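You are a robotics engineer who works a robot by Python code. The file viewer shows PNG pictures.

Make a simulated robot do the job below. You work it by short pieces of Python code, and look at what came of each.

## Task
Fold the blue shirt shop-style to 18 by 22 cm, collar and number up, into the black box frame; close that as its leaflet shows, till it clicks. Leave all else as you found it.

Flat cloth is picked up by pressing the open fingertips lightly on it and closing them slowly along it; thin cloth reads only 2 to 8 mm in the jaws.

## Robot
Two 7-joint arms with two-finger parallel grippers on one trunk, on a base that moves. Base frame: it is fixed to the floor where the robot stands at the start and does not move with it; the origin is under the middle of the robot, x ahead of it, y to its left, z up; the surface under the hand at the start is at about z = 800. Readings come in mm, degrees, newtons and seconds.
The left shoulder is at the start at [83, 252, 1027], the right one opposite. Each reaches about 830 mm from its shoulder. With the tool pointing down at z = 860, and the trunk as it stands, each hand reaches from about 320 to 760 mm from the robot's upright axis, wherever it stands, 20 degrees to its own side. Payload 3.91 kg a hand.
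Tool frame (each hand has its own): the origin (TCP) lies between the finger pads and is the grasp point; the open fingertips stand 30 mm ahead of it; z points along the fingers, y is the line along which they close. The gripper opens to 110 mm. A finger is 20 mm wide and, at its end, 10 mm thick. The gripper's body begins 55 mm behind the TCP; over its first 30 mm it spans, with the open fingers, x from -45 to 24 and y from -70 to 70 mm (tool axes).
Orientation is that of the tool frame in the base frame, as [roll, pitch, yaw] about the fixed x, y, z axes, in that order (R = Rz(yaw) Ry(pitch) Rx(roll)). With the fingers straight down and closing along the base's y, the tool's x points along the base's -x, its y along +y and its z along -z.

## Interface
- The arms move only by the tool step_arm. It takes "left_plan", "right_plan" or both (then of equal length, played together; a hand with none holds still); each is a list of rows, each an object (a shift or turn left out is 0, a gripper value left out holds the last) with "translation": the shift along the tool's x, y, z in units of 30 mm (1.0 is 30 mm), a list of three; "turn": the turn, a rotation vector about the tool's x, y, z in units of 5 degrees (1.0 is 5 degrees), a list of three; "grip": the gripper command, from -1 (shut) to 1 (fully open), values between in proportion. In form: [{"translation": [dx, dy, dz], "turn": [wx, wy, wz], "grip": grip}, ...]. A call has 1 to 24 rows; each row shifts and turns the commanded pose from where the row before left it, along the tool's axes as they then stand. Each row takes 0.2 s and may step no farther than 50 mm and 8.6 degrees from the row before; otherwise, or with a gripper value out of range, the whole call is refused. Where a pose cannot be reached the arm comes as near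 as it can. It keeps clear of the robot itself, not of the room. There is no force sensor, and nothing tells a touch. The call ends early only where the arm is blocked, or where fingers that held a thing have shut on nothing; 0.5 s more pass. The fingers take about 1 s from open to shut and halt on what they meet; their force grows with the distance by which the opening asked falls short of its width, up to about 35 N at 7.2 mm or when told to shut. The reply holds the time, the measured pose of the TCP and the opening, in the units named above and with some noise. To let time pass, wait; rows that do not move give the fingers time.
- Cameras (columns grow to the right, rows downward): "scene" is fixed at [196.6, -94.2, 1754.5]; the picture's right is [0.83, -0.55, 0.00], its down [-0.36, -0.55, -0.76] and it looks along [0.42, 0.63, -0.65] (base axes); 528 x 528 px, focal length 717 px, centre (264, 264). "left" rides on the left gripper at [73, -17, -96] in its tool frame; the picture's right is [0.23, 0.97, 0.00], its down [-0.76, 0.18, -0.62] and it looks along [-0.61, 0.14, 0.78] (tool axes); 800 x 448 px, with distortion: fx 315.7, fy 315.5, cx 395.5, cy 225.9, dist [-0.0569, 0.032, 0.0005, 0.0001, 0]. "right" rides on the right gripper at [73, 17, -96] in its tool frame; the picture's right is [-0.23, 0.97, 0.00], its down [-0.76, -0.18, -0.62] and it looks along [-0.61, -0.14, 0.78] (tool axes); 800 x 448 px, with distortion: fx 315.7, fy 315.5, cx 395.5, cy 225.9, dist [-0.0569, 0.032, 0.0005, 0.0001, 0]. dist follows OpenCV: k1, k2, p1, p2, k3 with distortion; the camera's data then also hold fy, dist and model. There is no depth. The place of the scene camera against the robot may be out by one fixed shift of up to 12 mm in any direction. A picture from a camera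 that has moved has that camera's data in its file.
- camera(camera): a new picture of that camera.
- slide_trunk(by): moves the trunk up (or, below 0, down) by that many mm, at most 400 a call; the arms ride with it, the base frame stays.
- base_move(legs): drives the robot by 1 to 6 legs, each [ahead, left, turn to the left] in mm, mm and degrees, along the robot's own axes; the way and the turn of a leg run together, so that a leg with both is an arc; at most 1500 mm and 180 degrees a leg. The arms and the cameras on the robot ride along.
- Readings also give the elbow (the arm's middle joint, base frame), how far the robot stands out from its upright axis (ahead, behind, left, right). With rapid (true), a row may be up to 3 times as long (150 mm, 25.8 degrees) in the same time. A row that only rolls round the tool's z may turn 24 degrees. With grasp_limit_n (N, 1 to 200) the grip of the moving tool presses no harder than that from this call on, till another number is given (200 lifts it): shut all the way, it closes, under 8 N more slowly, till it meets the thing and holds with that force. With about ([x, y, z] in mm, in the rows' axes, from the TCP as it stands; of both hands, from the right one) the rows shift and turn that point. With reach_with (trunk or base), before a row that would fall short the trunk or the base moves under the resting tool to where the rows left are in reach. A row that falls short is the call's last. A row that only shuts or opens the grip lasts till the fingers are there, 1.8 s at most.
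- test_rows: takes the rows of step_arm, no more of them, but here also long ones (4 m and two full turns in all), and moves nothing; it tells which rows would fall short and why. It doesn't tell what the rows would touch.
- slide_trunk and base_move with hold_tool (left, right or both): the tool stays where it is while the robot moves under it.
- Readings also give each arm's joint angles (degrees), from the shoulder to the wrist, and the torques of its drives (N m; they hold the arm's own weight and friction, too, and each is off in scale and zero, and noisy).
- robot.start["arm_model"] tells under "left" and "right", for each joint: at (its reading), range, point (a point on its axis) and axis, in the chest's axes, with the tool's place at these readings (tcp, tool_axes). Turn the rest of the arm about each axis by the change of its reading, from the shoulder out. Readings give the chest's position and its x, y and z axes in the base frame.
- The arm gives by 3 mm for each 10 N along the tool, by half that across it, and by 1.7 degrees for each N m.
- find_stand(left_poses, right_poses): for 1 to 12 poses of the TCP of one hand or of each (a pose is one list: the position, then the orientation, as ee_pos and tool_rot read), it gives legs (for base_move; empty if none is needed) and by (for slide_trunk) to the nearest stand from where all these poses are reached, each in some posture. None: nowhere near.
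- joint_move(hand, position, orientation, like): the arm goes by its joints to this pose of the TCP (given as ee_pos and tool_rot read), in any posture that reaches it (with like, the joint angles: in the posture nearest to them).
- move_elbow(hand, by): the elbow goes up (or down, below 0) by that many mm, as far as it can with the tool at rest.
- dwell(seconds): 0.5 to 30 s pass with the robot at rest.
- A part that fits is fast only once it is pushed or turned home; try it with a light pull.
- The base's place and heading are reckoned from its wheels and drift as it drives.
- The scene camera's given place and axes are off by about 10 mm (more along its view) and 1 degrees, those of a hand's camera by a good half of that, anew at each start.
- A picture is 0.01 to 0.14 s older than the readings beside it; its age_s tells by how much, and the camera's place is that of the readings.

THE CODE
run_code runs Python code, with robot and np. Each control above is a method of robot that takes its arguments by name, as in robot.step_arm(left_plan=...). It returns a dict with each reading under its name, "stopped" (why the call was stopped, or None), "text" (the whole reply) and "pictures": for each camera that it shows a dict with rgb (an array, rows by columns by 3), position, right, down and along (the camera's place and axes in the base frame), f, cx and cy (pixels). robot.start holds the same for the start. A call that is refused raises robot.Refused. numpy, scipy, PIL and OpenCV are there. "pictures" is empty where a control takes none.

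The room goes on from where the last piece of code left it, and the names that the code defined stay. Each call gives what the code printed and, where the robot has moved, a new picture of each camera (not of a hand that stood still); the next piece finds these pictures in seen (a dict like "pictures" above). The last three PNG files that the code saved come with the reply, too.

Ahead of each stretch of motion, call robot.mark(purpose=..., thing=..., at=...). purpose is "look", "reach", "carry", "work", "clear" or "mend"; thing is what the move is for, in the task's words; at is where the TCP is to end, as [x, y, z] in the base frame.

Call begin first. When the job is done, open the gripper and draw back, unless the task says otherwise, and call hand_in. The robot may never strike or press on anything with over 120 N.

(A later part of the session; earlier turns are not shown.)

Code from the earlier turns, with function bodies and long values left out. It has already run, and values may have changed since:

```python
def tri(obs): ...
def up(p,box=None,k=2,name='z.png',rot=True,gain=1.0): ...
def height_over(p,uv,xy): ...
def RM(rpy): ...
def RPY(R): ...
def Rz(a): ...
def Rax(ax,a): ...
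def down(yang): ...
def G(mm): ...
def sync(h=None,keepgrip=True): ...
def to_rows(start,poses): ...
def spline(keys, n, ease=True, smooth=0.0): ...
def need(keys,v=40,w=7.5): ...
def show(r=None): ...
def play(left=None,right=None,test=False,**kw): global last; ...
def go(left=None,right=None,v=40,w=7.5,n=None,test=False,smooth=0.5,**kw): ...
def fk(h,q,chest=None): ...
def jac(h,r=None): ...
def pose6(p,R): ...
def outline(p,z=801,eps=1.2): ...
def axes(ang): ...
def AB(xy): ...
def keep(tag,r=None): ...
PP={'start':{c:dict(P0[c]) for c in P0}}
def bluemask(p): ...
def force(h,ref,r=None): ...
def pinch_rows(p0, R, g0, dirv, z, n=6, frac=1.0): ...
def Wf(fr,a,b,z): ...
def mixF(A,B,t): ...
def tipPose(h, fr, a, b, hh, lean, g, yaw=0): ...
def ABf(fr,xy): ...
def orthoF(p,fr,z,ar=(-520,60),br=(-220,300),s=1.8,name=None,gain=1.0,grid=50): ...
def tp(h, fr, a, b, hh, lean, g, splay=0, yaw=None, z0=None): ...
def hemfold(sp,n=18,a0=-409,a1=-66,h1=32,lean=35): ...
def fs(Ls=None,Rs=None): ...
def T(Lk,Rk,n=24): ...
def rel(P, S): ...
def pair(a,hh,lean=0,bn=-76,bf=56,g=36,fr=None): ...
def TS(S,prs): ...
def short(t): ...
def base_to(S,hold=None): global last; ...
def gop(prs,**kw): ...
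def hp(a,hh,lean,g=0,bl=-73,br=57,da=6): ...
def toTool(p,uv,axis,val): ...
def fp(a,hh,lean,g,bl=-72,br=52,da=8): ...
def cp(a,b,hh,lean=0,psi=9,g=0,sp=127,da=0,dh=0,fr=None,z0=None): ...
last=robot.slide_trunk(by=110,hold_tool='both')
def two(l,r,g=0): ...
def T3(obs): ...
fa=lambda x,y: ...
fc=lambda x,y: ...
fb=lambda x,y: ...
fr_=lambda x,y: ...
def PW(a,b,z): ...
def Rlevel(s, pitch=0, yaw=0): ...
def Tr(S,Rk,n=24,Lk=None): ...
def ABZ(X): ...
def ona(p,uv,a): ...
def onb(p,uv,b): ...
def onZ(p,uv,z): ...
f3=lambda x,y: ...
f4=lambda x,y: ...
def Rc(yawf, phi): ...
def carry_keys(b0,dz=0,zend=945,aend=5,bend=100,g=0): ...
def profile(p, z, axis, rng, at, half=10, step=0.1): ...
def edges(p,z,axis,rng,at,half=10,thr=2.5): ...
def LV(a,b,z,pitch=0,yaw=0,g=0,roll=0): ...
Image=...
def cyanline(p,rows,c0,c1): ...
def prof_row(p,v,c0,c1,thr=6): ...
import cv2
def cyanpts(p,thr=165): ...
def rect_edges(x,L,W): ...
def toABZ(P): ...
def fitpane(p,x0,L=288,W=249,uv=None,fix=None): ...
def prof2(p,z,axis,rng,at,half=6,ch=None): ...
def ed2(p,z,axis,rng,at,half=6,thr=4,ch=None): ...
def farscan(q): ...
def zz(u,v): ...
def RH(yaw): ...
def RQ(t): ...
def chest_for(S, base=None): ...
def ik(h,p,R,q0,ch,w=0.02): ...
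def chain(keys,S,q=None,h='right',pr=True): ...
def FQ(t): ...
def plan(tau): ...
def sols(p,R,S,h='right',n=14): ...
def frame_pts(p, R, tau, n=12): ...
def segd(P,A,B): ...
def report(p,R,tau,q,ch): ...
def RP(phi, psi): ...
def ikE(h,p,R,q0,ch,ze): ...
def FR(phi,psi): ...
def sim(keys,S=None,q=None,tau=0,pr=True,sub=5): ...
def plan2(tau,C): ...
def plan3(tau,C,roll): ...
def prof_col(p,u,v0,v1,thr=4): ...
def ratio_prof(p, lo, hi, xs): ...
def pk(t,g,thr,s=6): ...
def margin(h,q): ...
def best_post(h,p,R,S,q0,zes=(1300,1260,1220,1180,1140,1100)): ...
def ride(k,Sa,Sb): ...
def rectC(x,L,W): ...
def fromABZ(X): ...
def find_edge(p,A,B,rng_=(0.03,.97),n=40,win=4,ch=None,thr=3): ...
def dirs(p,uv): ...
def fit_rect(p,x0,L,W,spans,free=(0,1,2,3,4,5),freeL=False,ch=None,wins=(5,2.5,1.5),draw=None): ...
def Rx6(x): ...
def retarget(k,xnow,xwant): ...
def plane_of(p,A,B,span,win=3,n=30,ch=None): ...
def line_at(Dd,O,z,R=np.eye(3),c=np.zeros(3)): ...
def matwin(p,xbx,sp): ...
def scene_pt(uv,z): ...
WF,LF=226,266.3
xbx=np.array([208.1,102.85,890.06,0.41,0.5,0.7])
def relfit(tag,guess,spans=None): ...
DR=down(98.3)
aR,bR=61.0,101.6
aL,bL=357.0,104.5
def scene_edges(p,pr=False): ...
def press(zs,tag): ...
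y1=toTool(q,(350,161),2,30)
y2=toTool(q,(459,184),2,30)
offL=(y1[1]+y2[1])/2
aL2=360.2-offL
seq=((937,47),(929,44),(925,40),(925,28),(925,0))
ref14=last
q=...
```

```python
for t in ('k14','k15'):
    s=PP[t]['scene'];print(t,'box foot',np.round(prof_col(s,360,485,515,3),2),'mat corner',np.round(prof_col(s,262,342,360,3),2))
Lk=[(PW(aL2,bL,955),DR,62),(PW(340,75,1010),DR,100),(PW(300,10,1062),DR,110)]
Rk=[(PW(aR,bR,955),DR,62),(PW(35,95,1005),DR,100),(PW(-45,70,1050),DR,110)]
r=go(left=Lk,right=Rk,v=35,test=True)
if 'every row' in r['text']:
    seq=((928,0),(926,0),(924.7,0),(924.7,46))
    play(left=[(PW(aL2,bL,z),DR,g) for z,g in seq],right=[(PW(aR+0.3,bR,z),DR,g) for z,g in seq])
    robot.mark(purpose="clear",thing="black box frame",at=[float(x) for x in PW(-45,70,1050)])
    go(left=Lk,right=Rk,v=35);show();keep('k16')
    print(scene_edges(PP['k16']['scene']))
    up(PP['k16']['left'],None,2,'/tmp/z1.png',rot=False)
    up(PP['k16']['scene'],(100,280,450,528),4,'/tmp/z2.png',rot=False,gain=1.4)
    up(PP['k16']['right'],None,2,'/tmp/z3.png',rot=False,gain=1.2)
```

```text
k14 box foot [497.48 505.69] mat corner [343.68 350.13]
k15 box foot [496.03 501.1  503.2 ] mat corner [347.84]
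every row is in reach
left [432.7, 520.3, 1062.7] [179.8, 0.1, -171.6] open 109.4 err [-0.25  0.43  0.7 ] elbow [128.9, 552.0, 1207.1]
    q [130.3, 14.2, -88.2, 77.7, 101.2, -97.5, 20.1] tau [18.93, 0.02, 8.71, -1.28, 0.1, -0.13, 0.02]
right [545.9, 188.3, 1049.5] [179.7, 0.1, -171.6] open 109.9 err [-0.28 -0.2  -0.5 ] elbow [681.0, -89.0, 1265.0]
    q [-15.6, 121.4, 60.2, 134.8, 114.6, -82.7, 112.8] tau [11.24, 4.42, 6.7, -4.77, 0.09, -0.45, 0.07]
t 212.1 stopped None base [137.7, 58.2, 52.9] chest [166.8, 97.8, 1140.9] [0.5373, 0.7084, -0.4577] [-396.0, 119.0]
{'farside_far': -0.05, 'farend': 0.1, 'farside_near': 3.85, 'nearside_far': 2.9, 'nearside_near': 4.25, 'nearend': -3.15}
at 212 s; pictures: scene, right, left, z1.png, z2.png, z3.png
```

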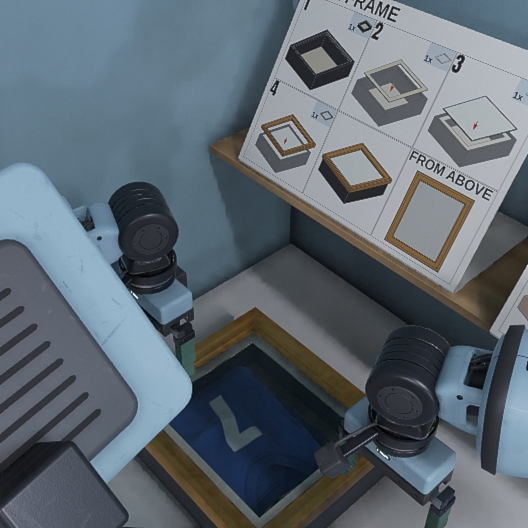

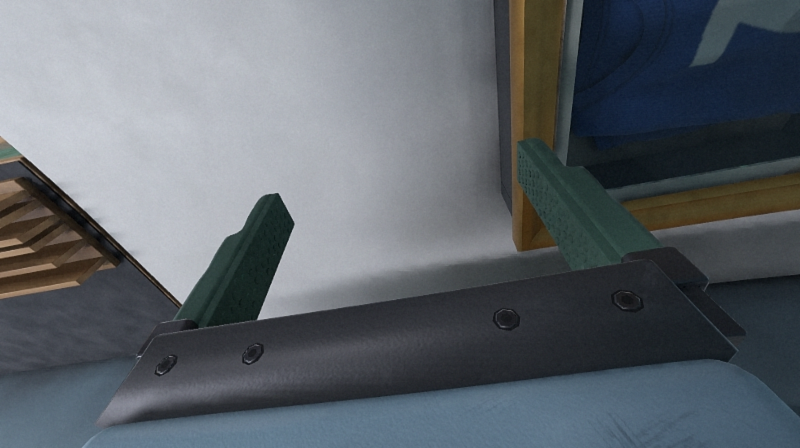

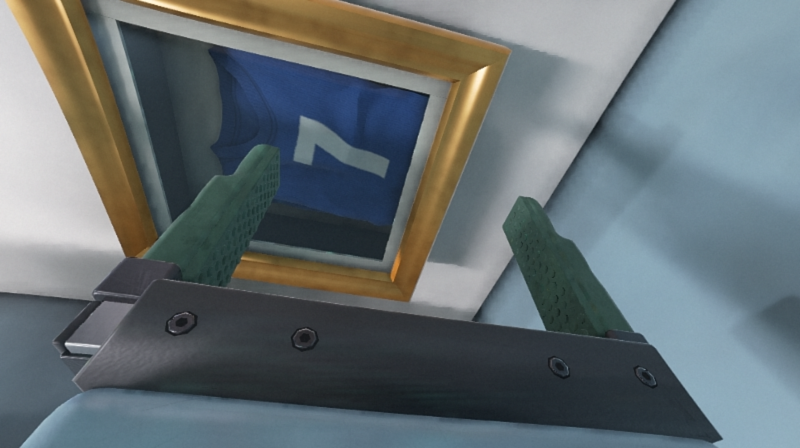

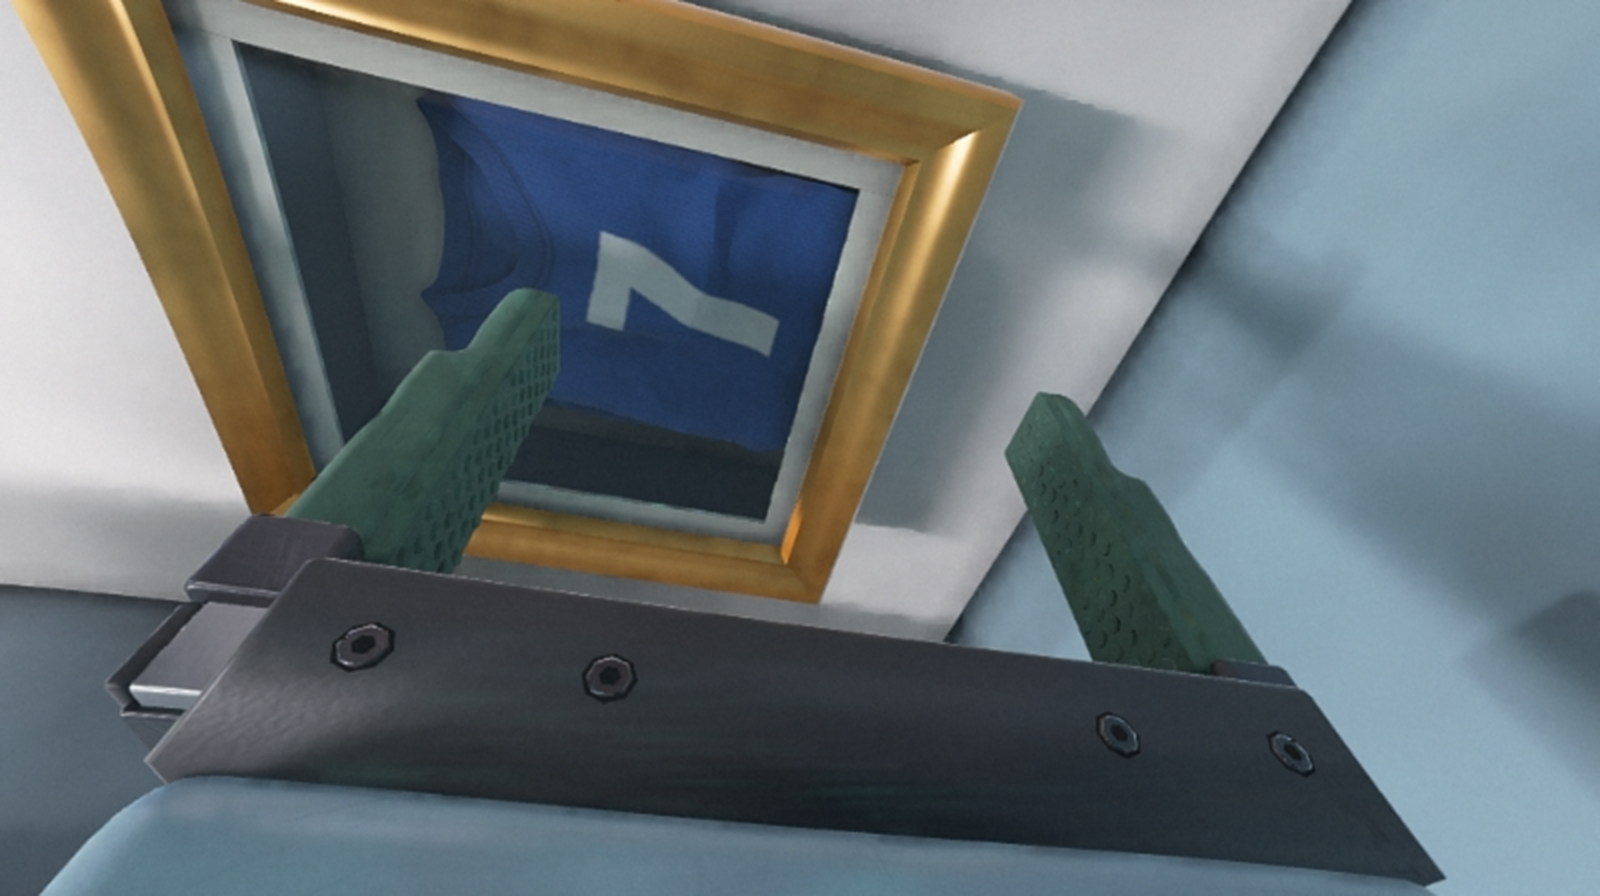

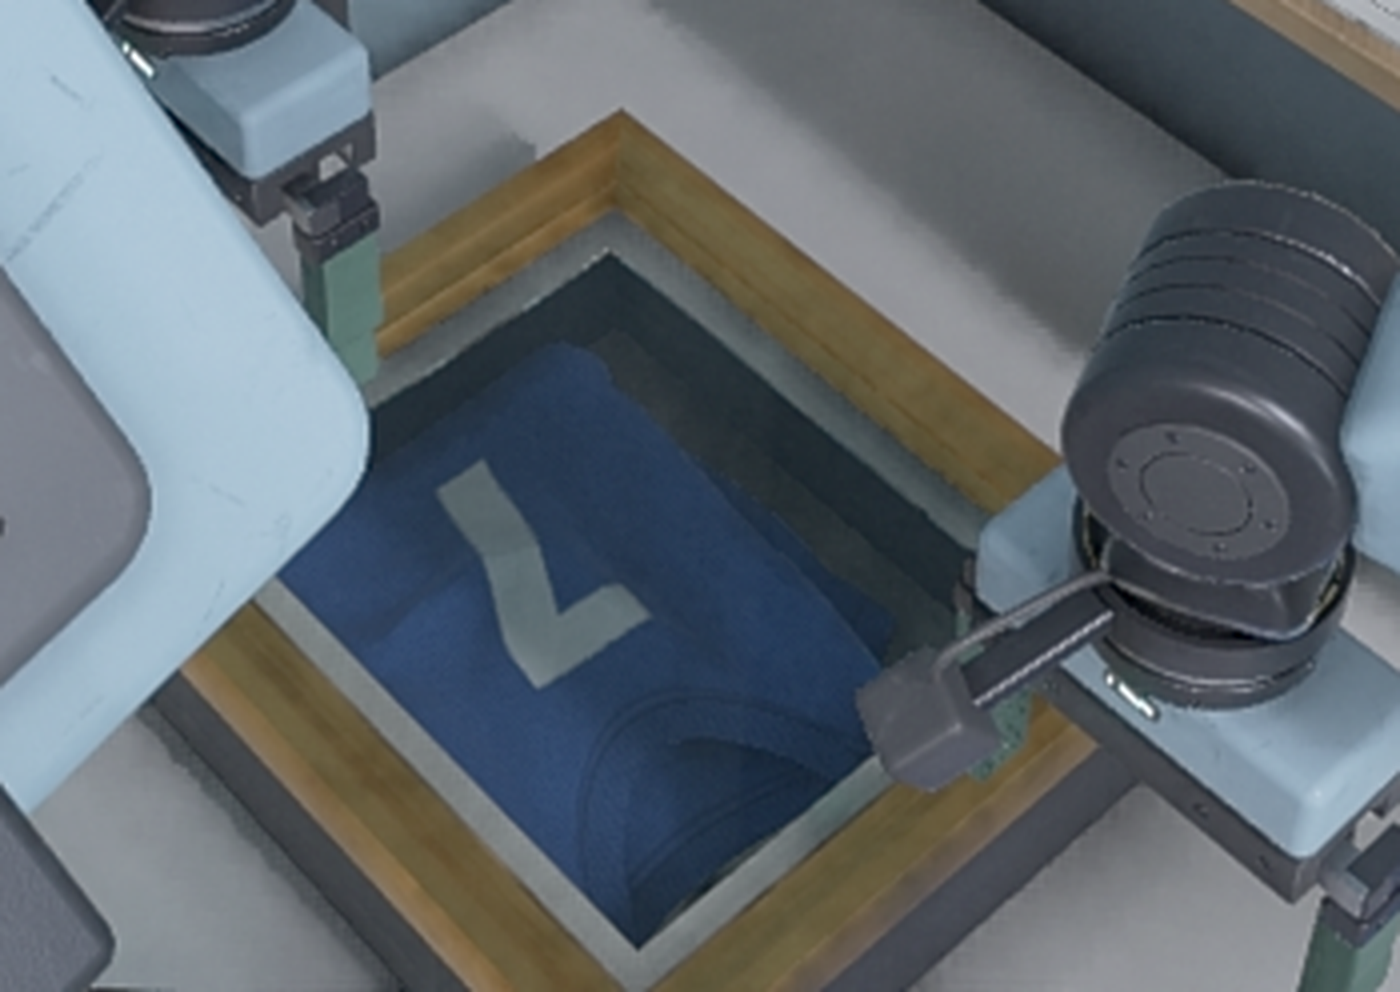

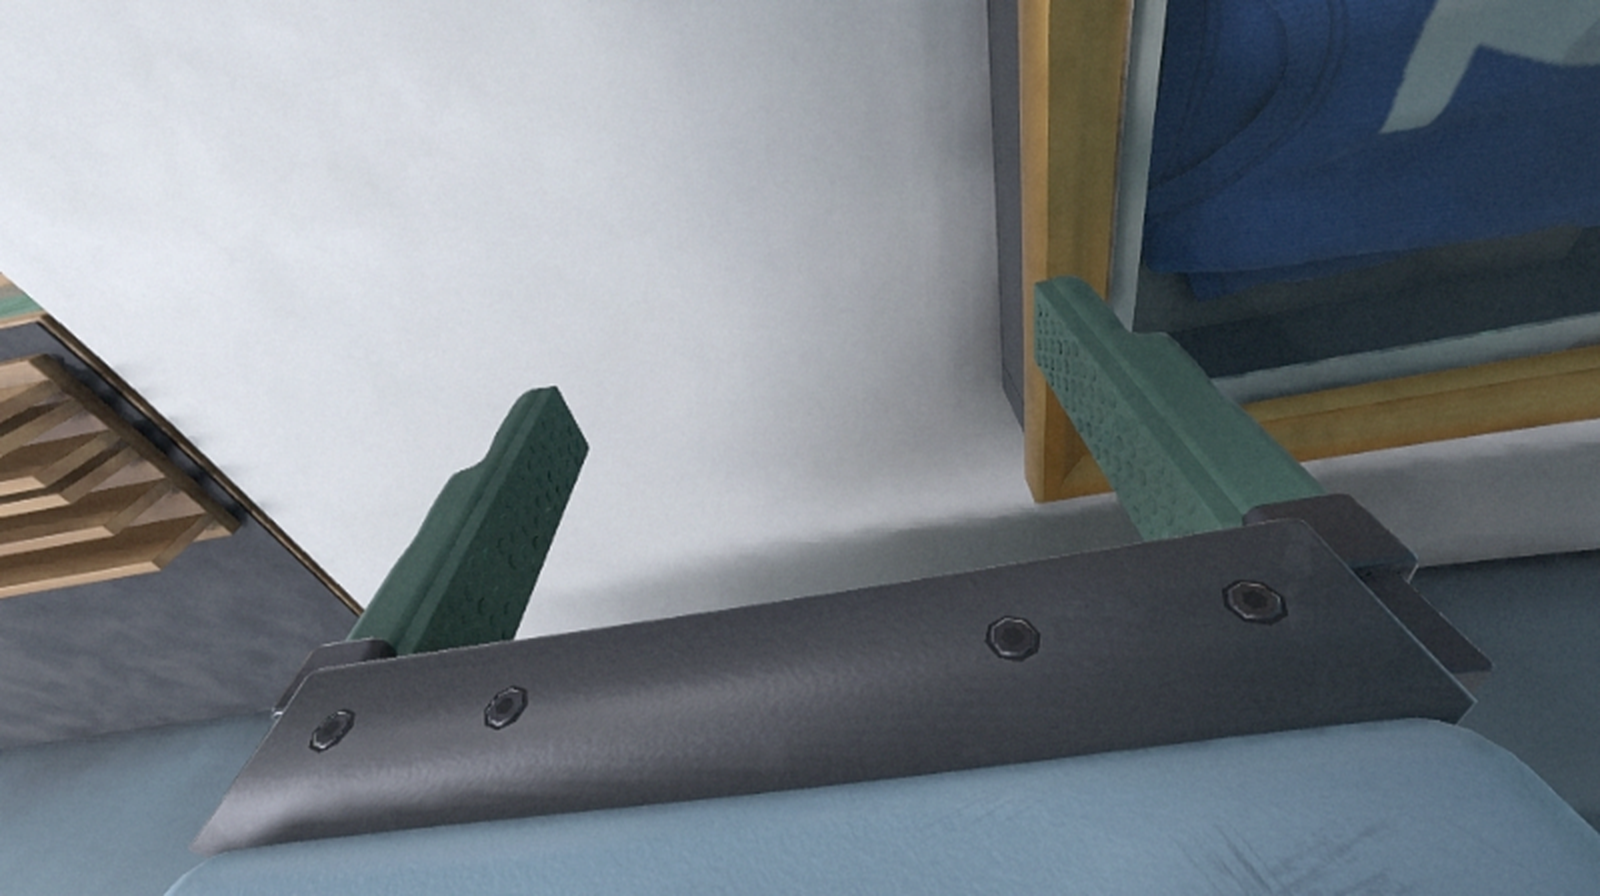

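```python
p=PP['k16']['left']
x,e,n=fit_rect(p,np.r_[xbx[:2],xbx[2]+2,xbx[3:]],LF,WF,[(0,(.1,.6)),(1,(.5,.95)),(2,(.05,.95)),(3,(.05,.6))],wins=(4,2,1.2));print(x,e,n)
xx=x[:6].copy();xx[2]-=2.2
print(matwin(p,xx,[(0,(.05,.6)),(1,(.5,.95)),(2,(.05,.95)),(3,(.05,.95))]))
for t in ('k13','k16'):
    s=PP[t]['scene'];print(t,'foot',np.round(prof_col(s,360,485,515,3),2),np.round(prof_col(s,345,495,527,3),2),np.round(prof_col(s,165,455,505,3),2))
```

```text
[211.59 104.28 890.27   0.3    3.71   0.7  266.3 ] 0.12512167961748907 [40, 20, 40, 40]
[(0, np.float64(-119.66), np.float64(-0.24), np.float64(0.06)), (1, np.float64(103.84), np.float64(1.92), np.float64(0.28)), (2, np.float64(119.46), np.float64(0.18), np.float64(0.15)), (3, np.float64(-98.92), np.float64(0.67), np.float64(0.04))]
k13 foot [493.82 497.22 505.3 ] [496.2  506.85 510.75] [458.46 470.16 483.67 486.98 493.94 500.45 503.09]
k16 foot [497.04 509.02] [510.63 522.03] [458.09 463.24 466.38 469.83 487.47 493.47 503.16]
at 212 s; pictures: none, as the robot has not moved
```

```python
for uv_ in ((903/2,164/2),(781/2,563/2),(163/2,2/2),(316/2,474/2),(485/2,506/2),(245/2,2/2)): print(np.round(onZ(p,uv_,892),1))
dr=cv2.resize(p['rgb'],(1600,896))
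SP=[(0,(.1,.75)),(1,(.45,.95)),(2,(.05,.95)),(3,(.05,.75))]
x,e,n=fit_rect(p,np.array([210.5,104.5,892,.4,.5,.7]),LF,WF,SP,wins=(2.5,2,1.2),ch=(1,0,-1),draw=dr);print(x,e,n)
x2,e,n=fit_rect(p,x[:6],LF,WF,SP,wins=(1.2,1.0));print(x2,e,n)
xx=x2[:6].copy();xx[2]-=2.2
print(matwin(p,xx,[(0,(.05,.6)),(1,(.5,.95)),(2,(.05,.95)),(3,(.05,.95))]))
Image.fromarray(dr).save('/tmp/z1.png')
```

```text
[342.4  -8.8 892. ]
[344.4 233.3 892. ]
[ 75.8  -3.1 892. ]
[ 71.9 218.  892. ]
[164.9 222.7 892. ]
[102.2 -10.  892. ]
[208.53 103.22 893.22   0.4    0.58   0.53 266.3 ] 0.05844016769689446 [40, 40, 40, 40]
[209.13 103.37 893.39   0.35   0.84   0.56 266.3 ] 0.06726971468312962 [40, 37, 40, 39]
[(0, np.float64(-119.31), np.float64(-0.2), np.float64(0.08)), (1, np.float64(101.19), np.float64(0.42), np.float64(0.46)), (2, np.float64(119.83), np.float64(0.06), np.float64(0.16)), (3, np.float64(-98.8), np.float64(0.07), np.float64(0.05))]
at 212 s; pictures: z1.png
```

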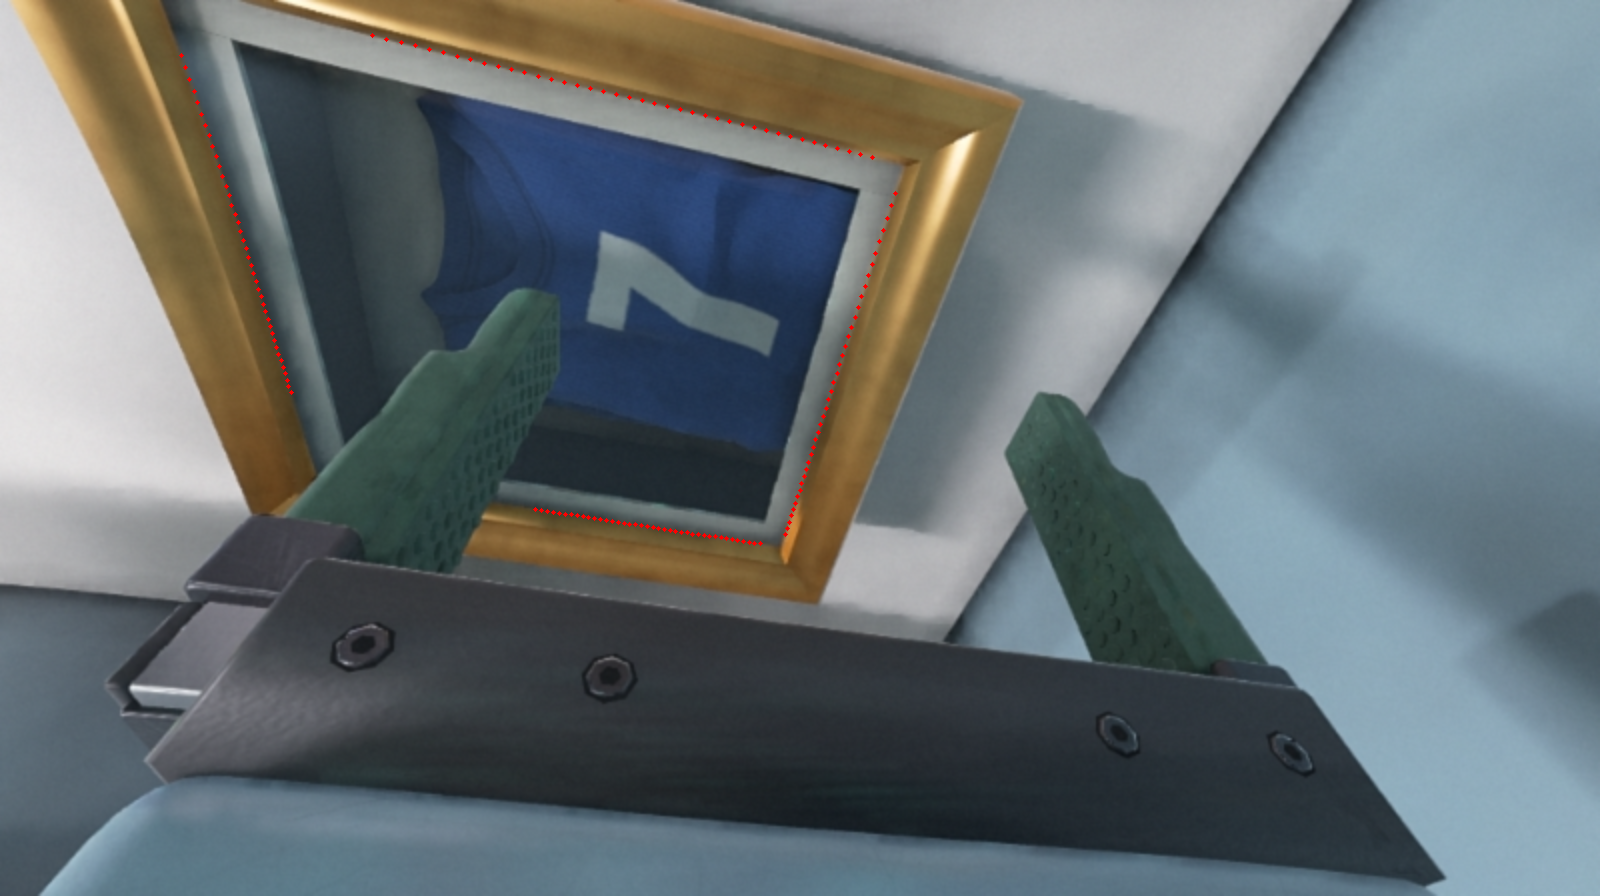

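Request:
hand_in()

```text
Handed in.
```

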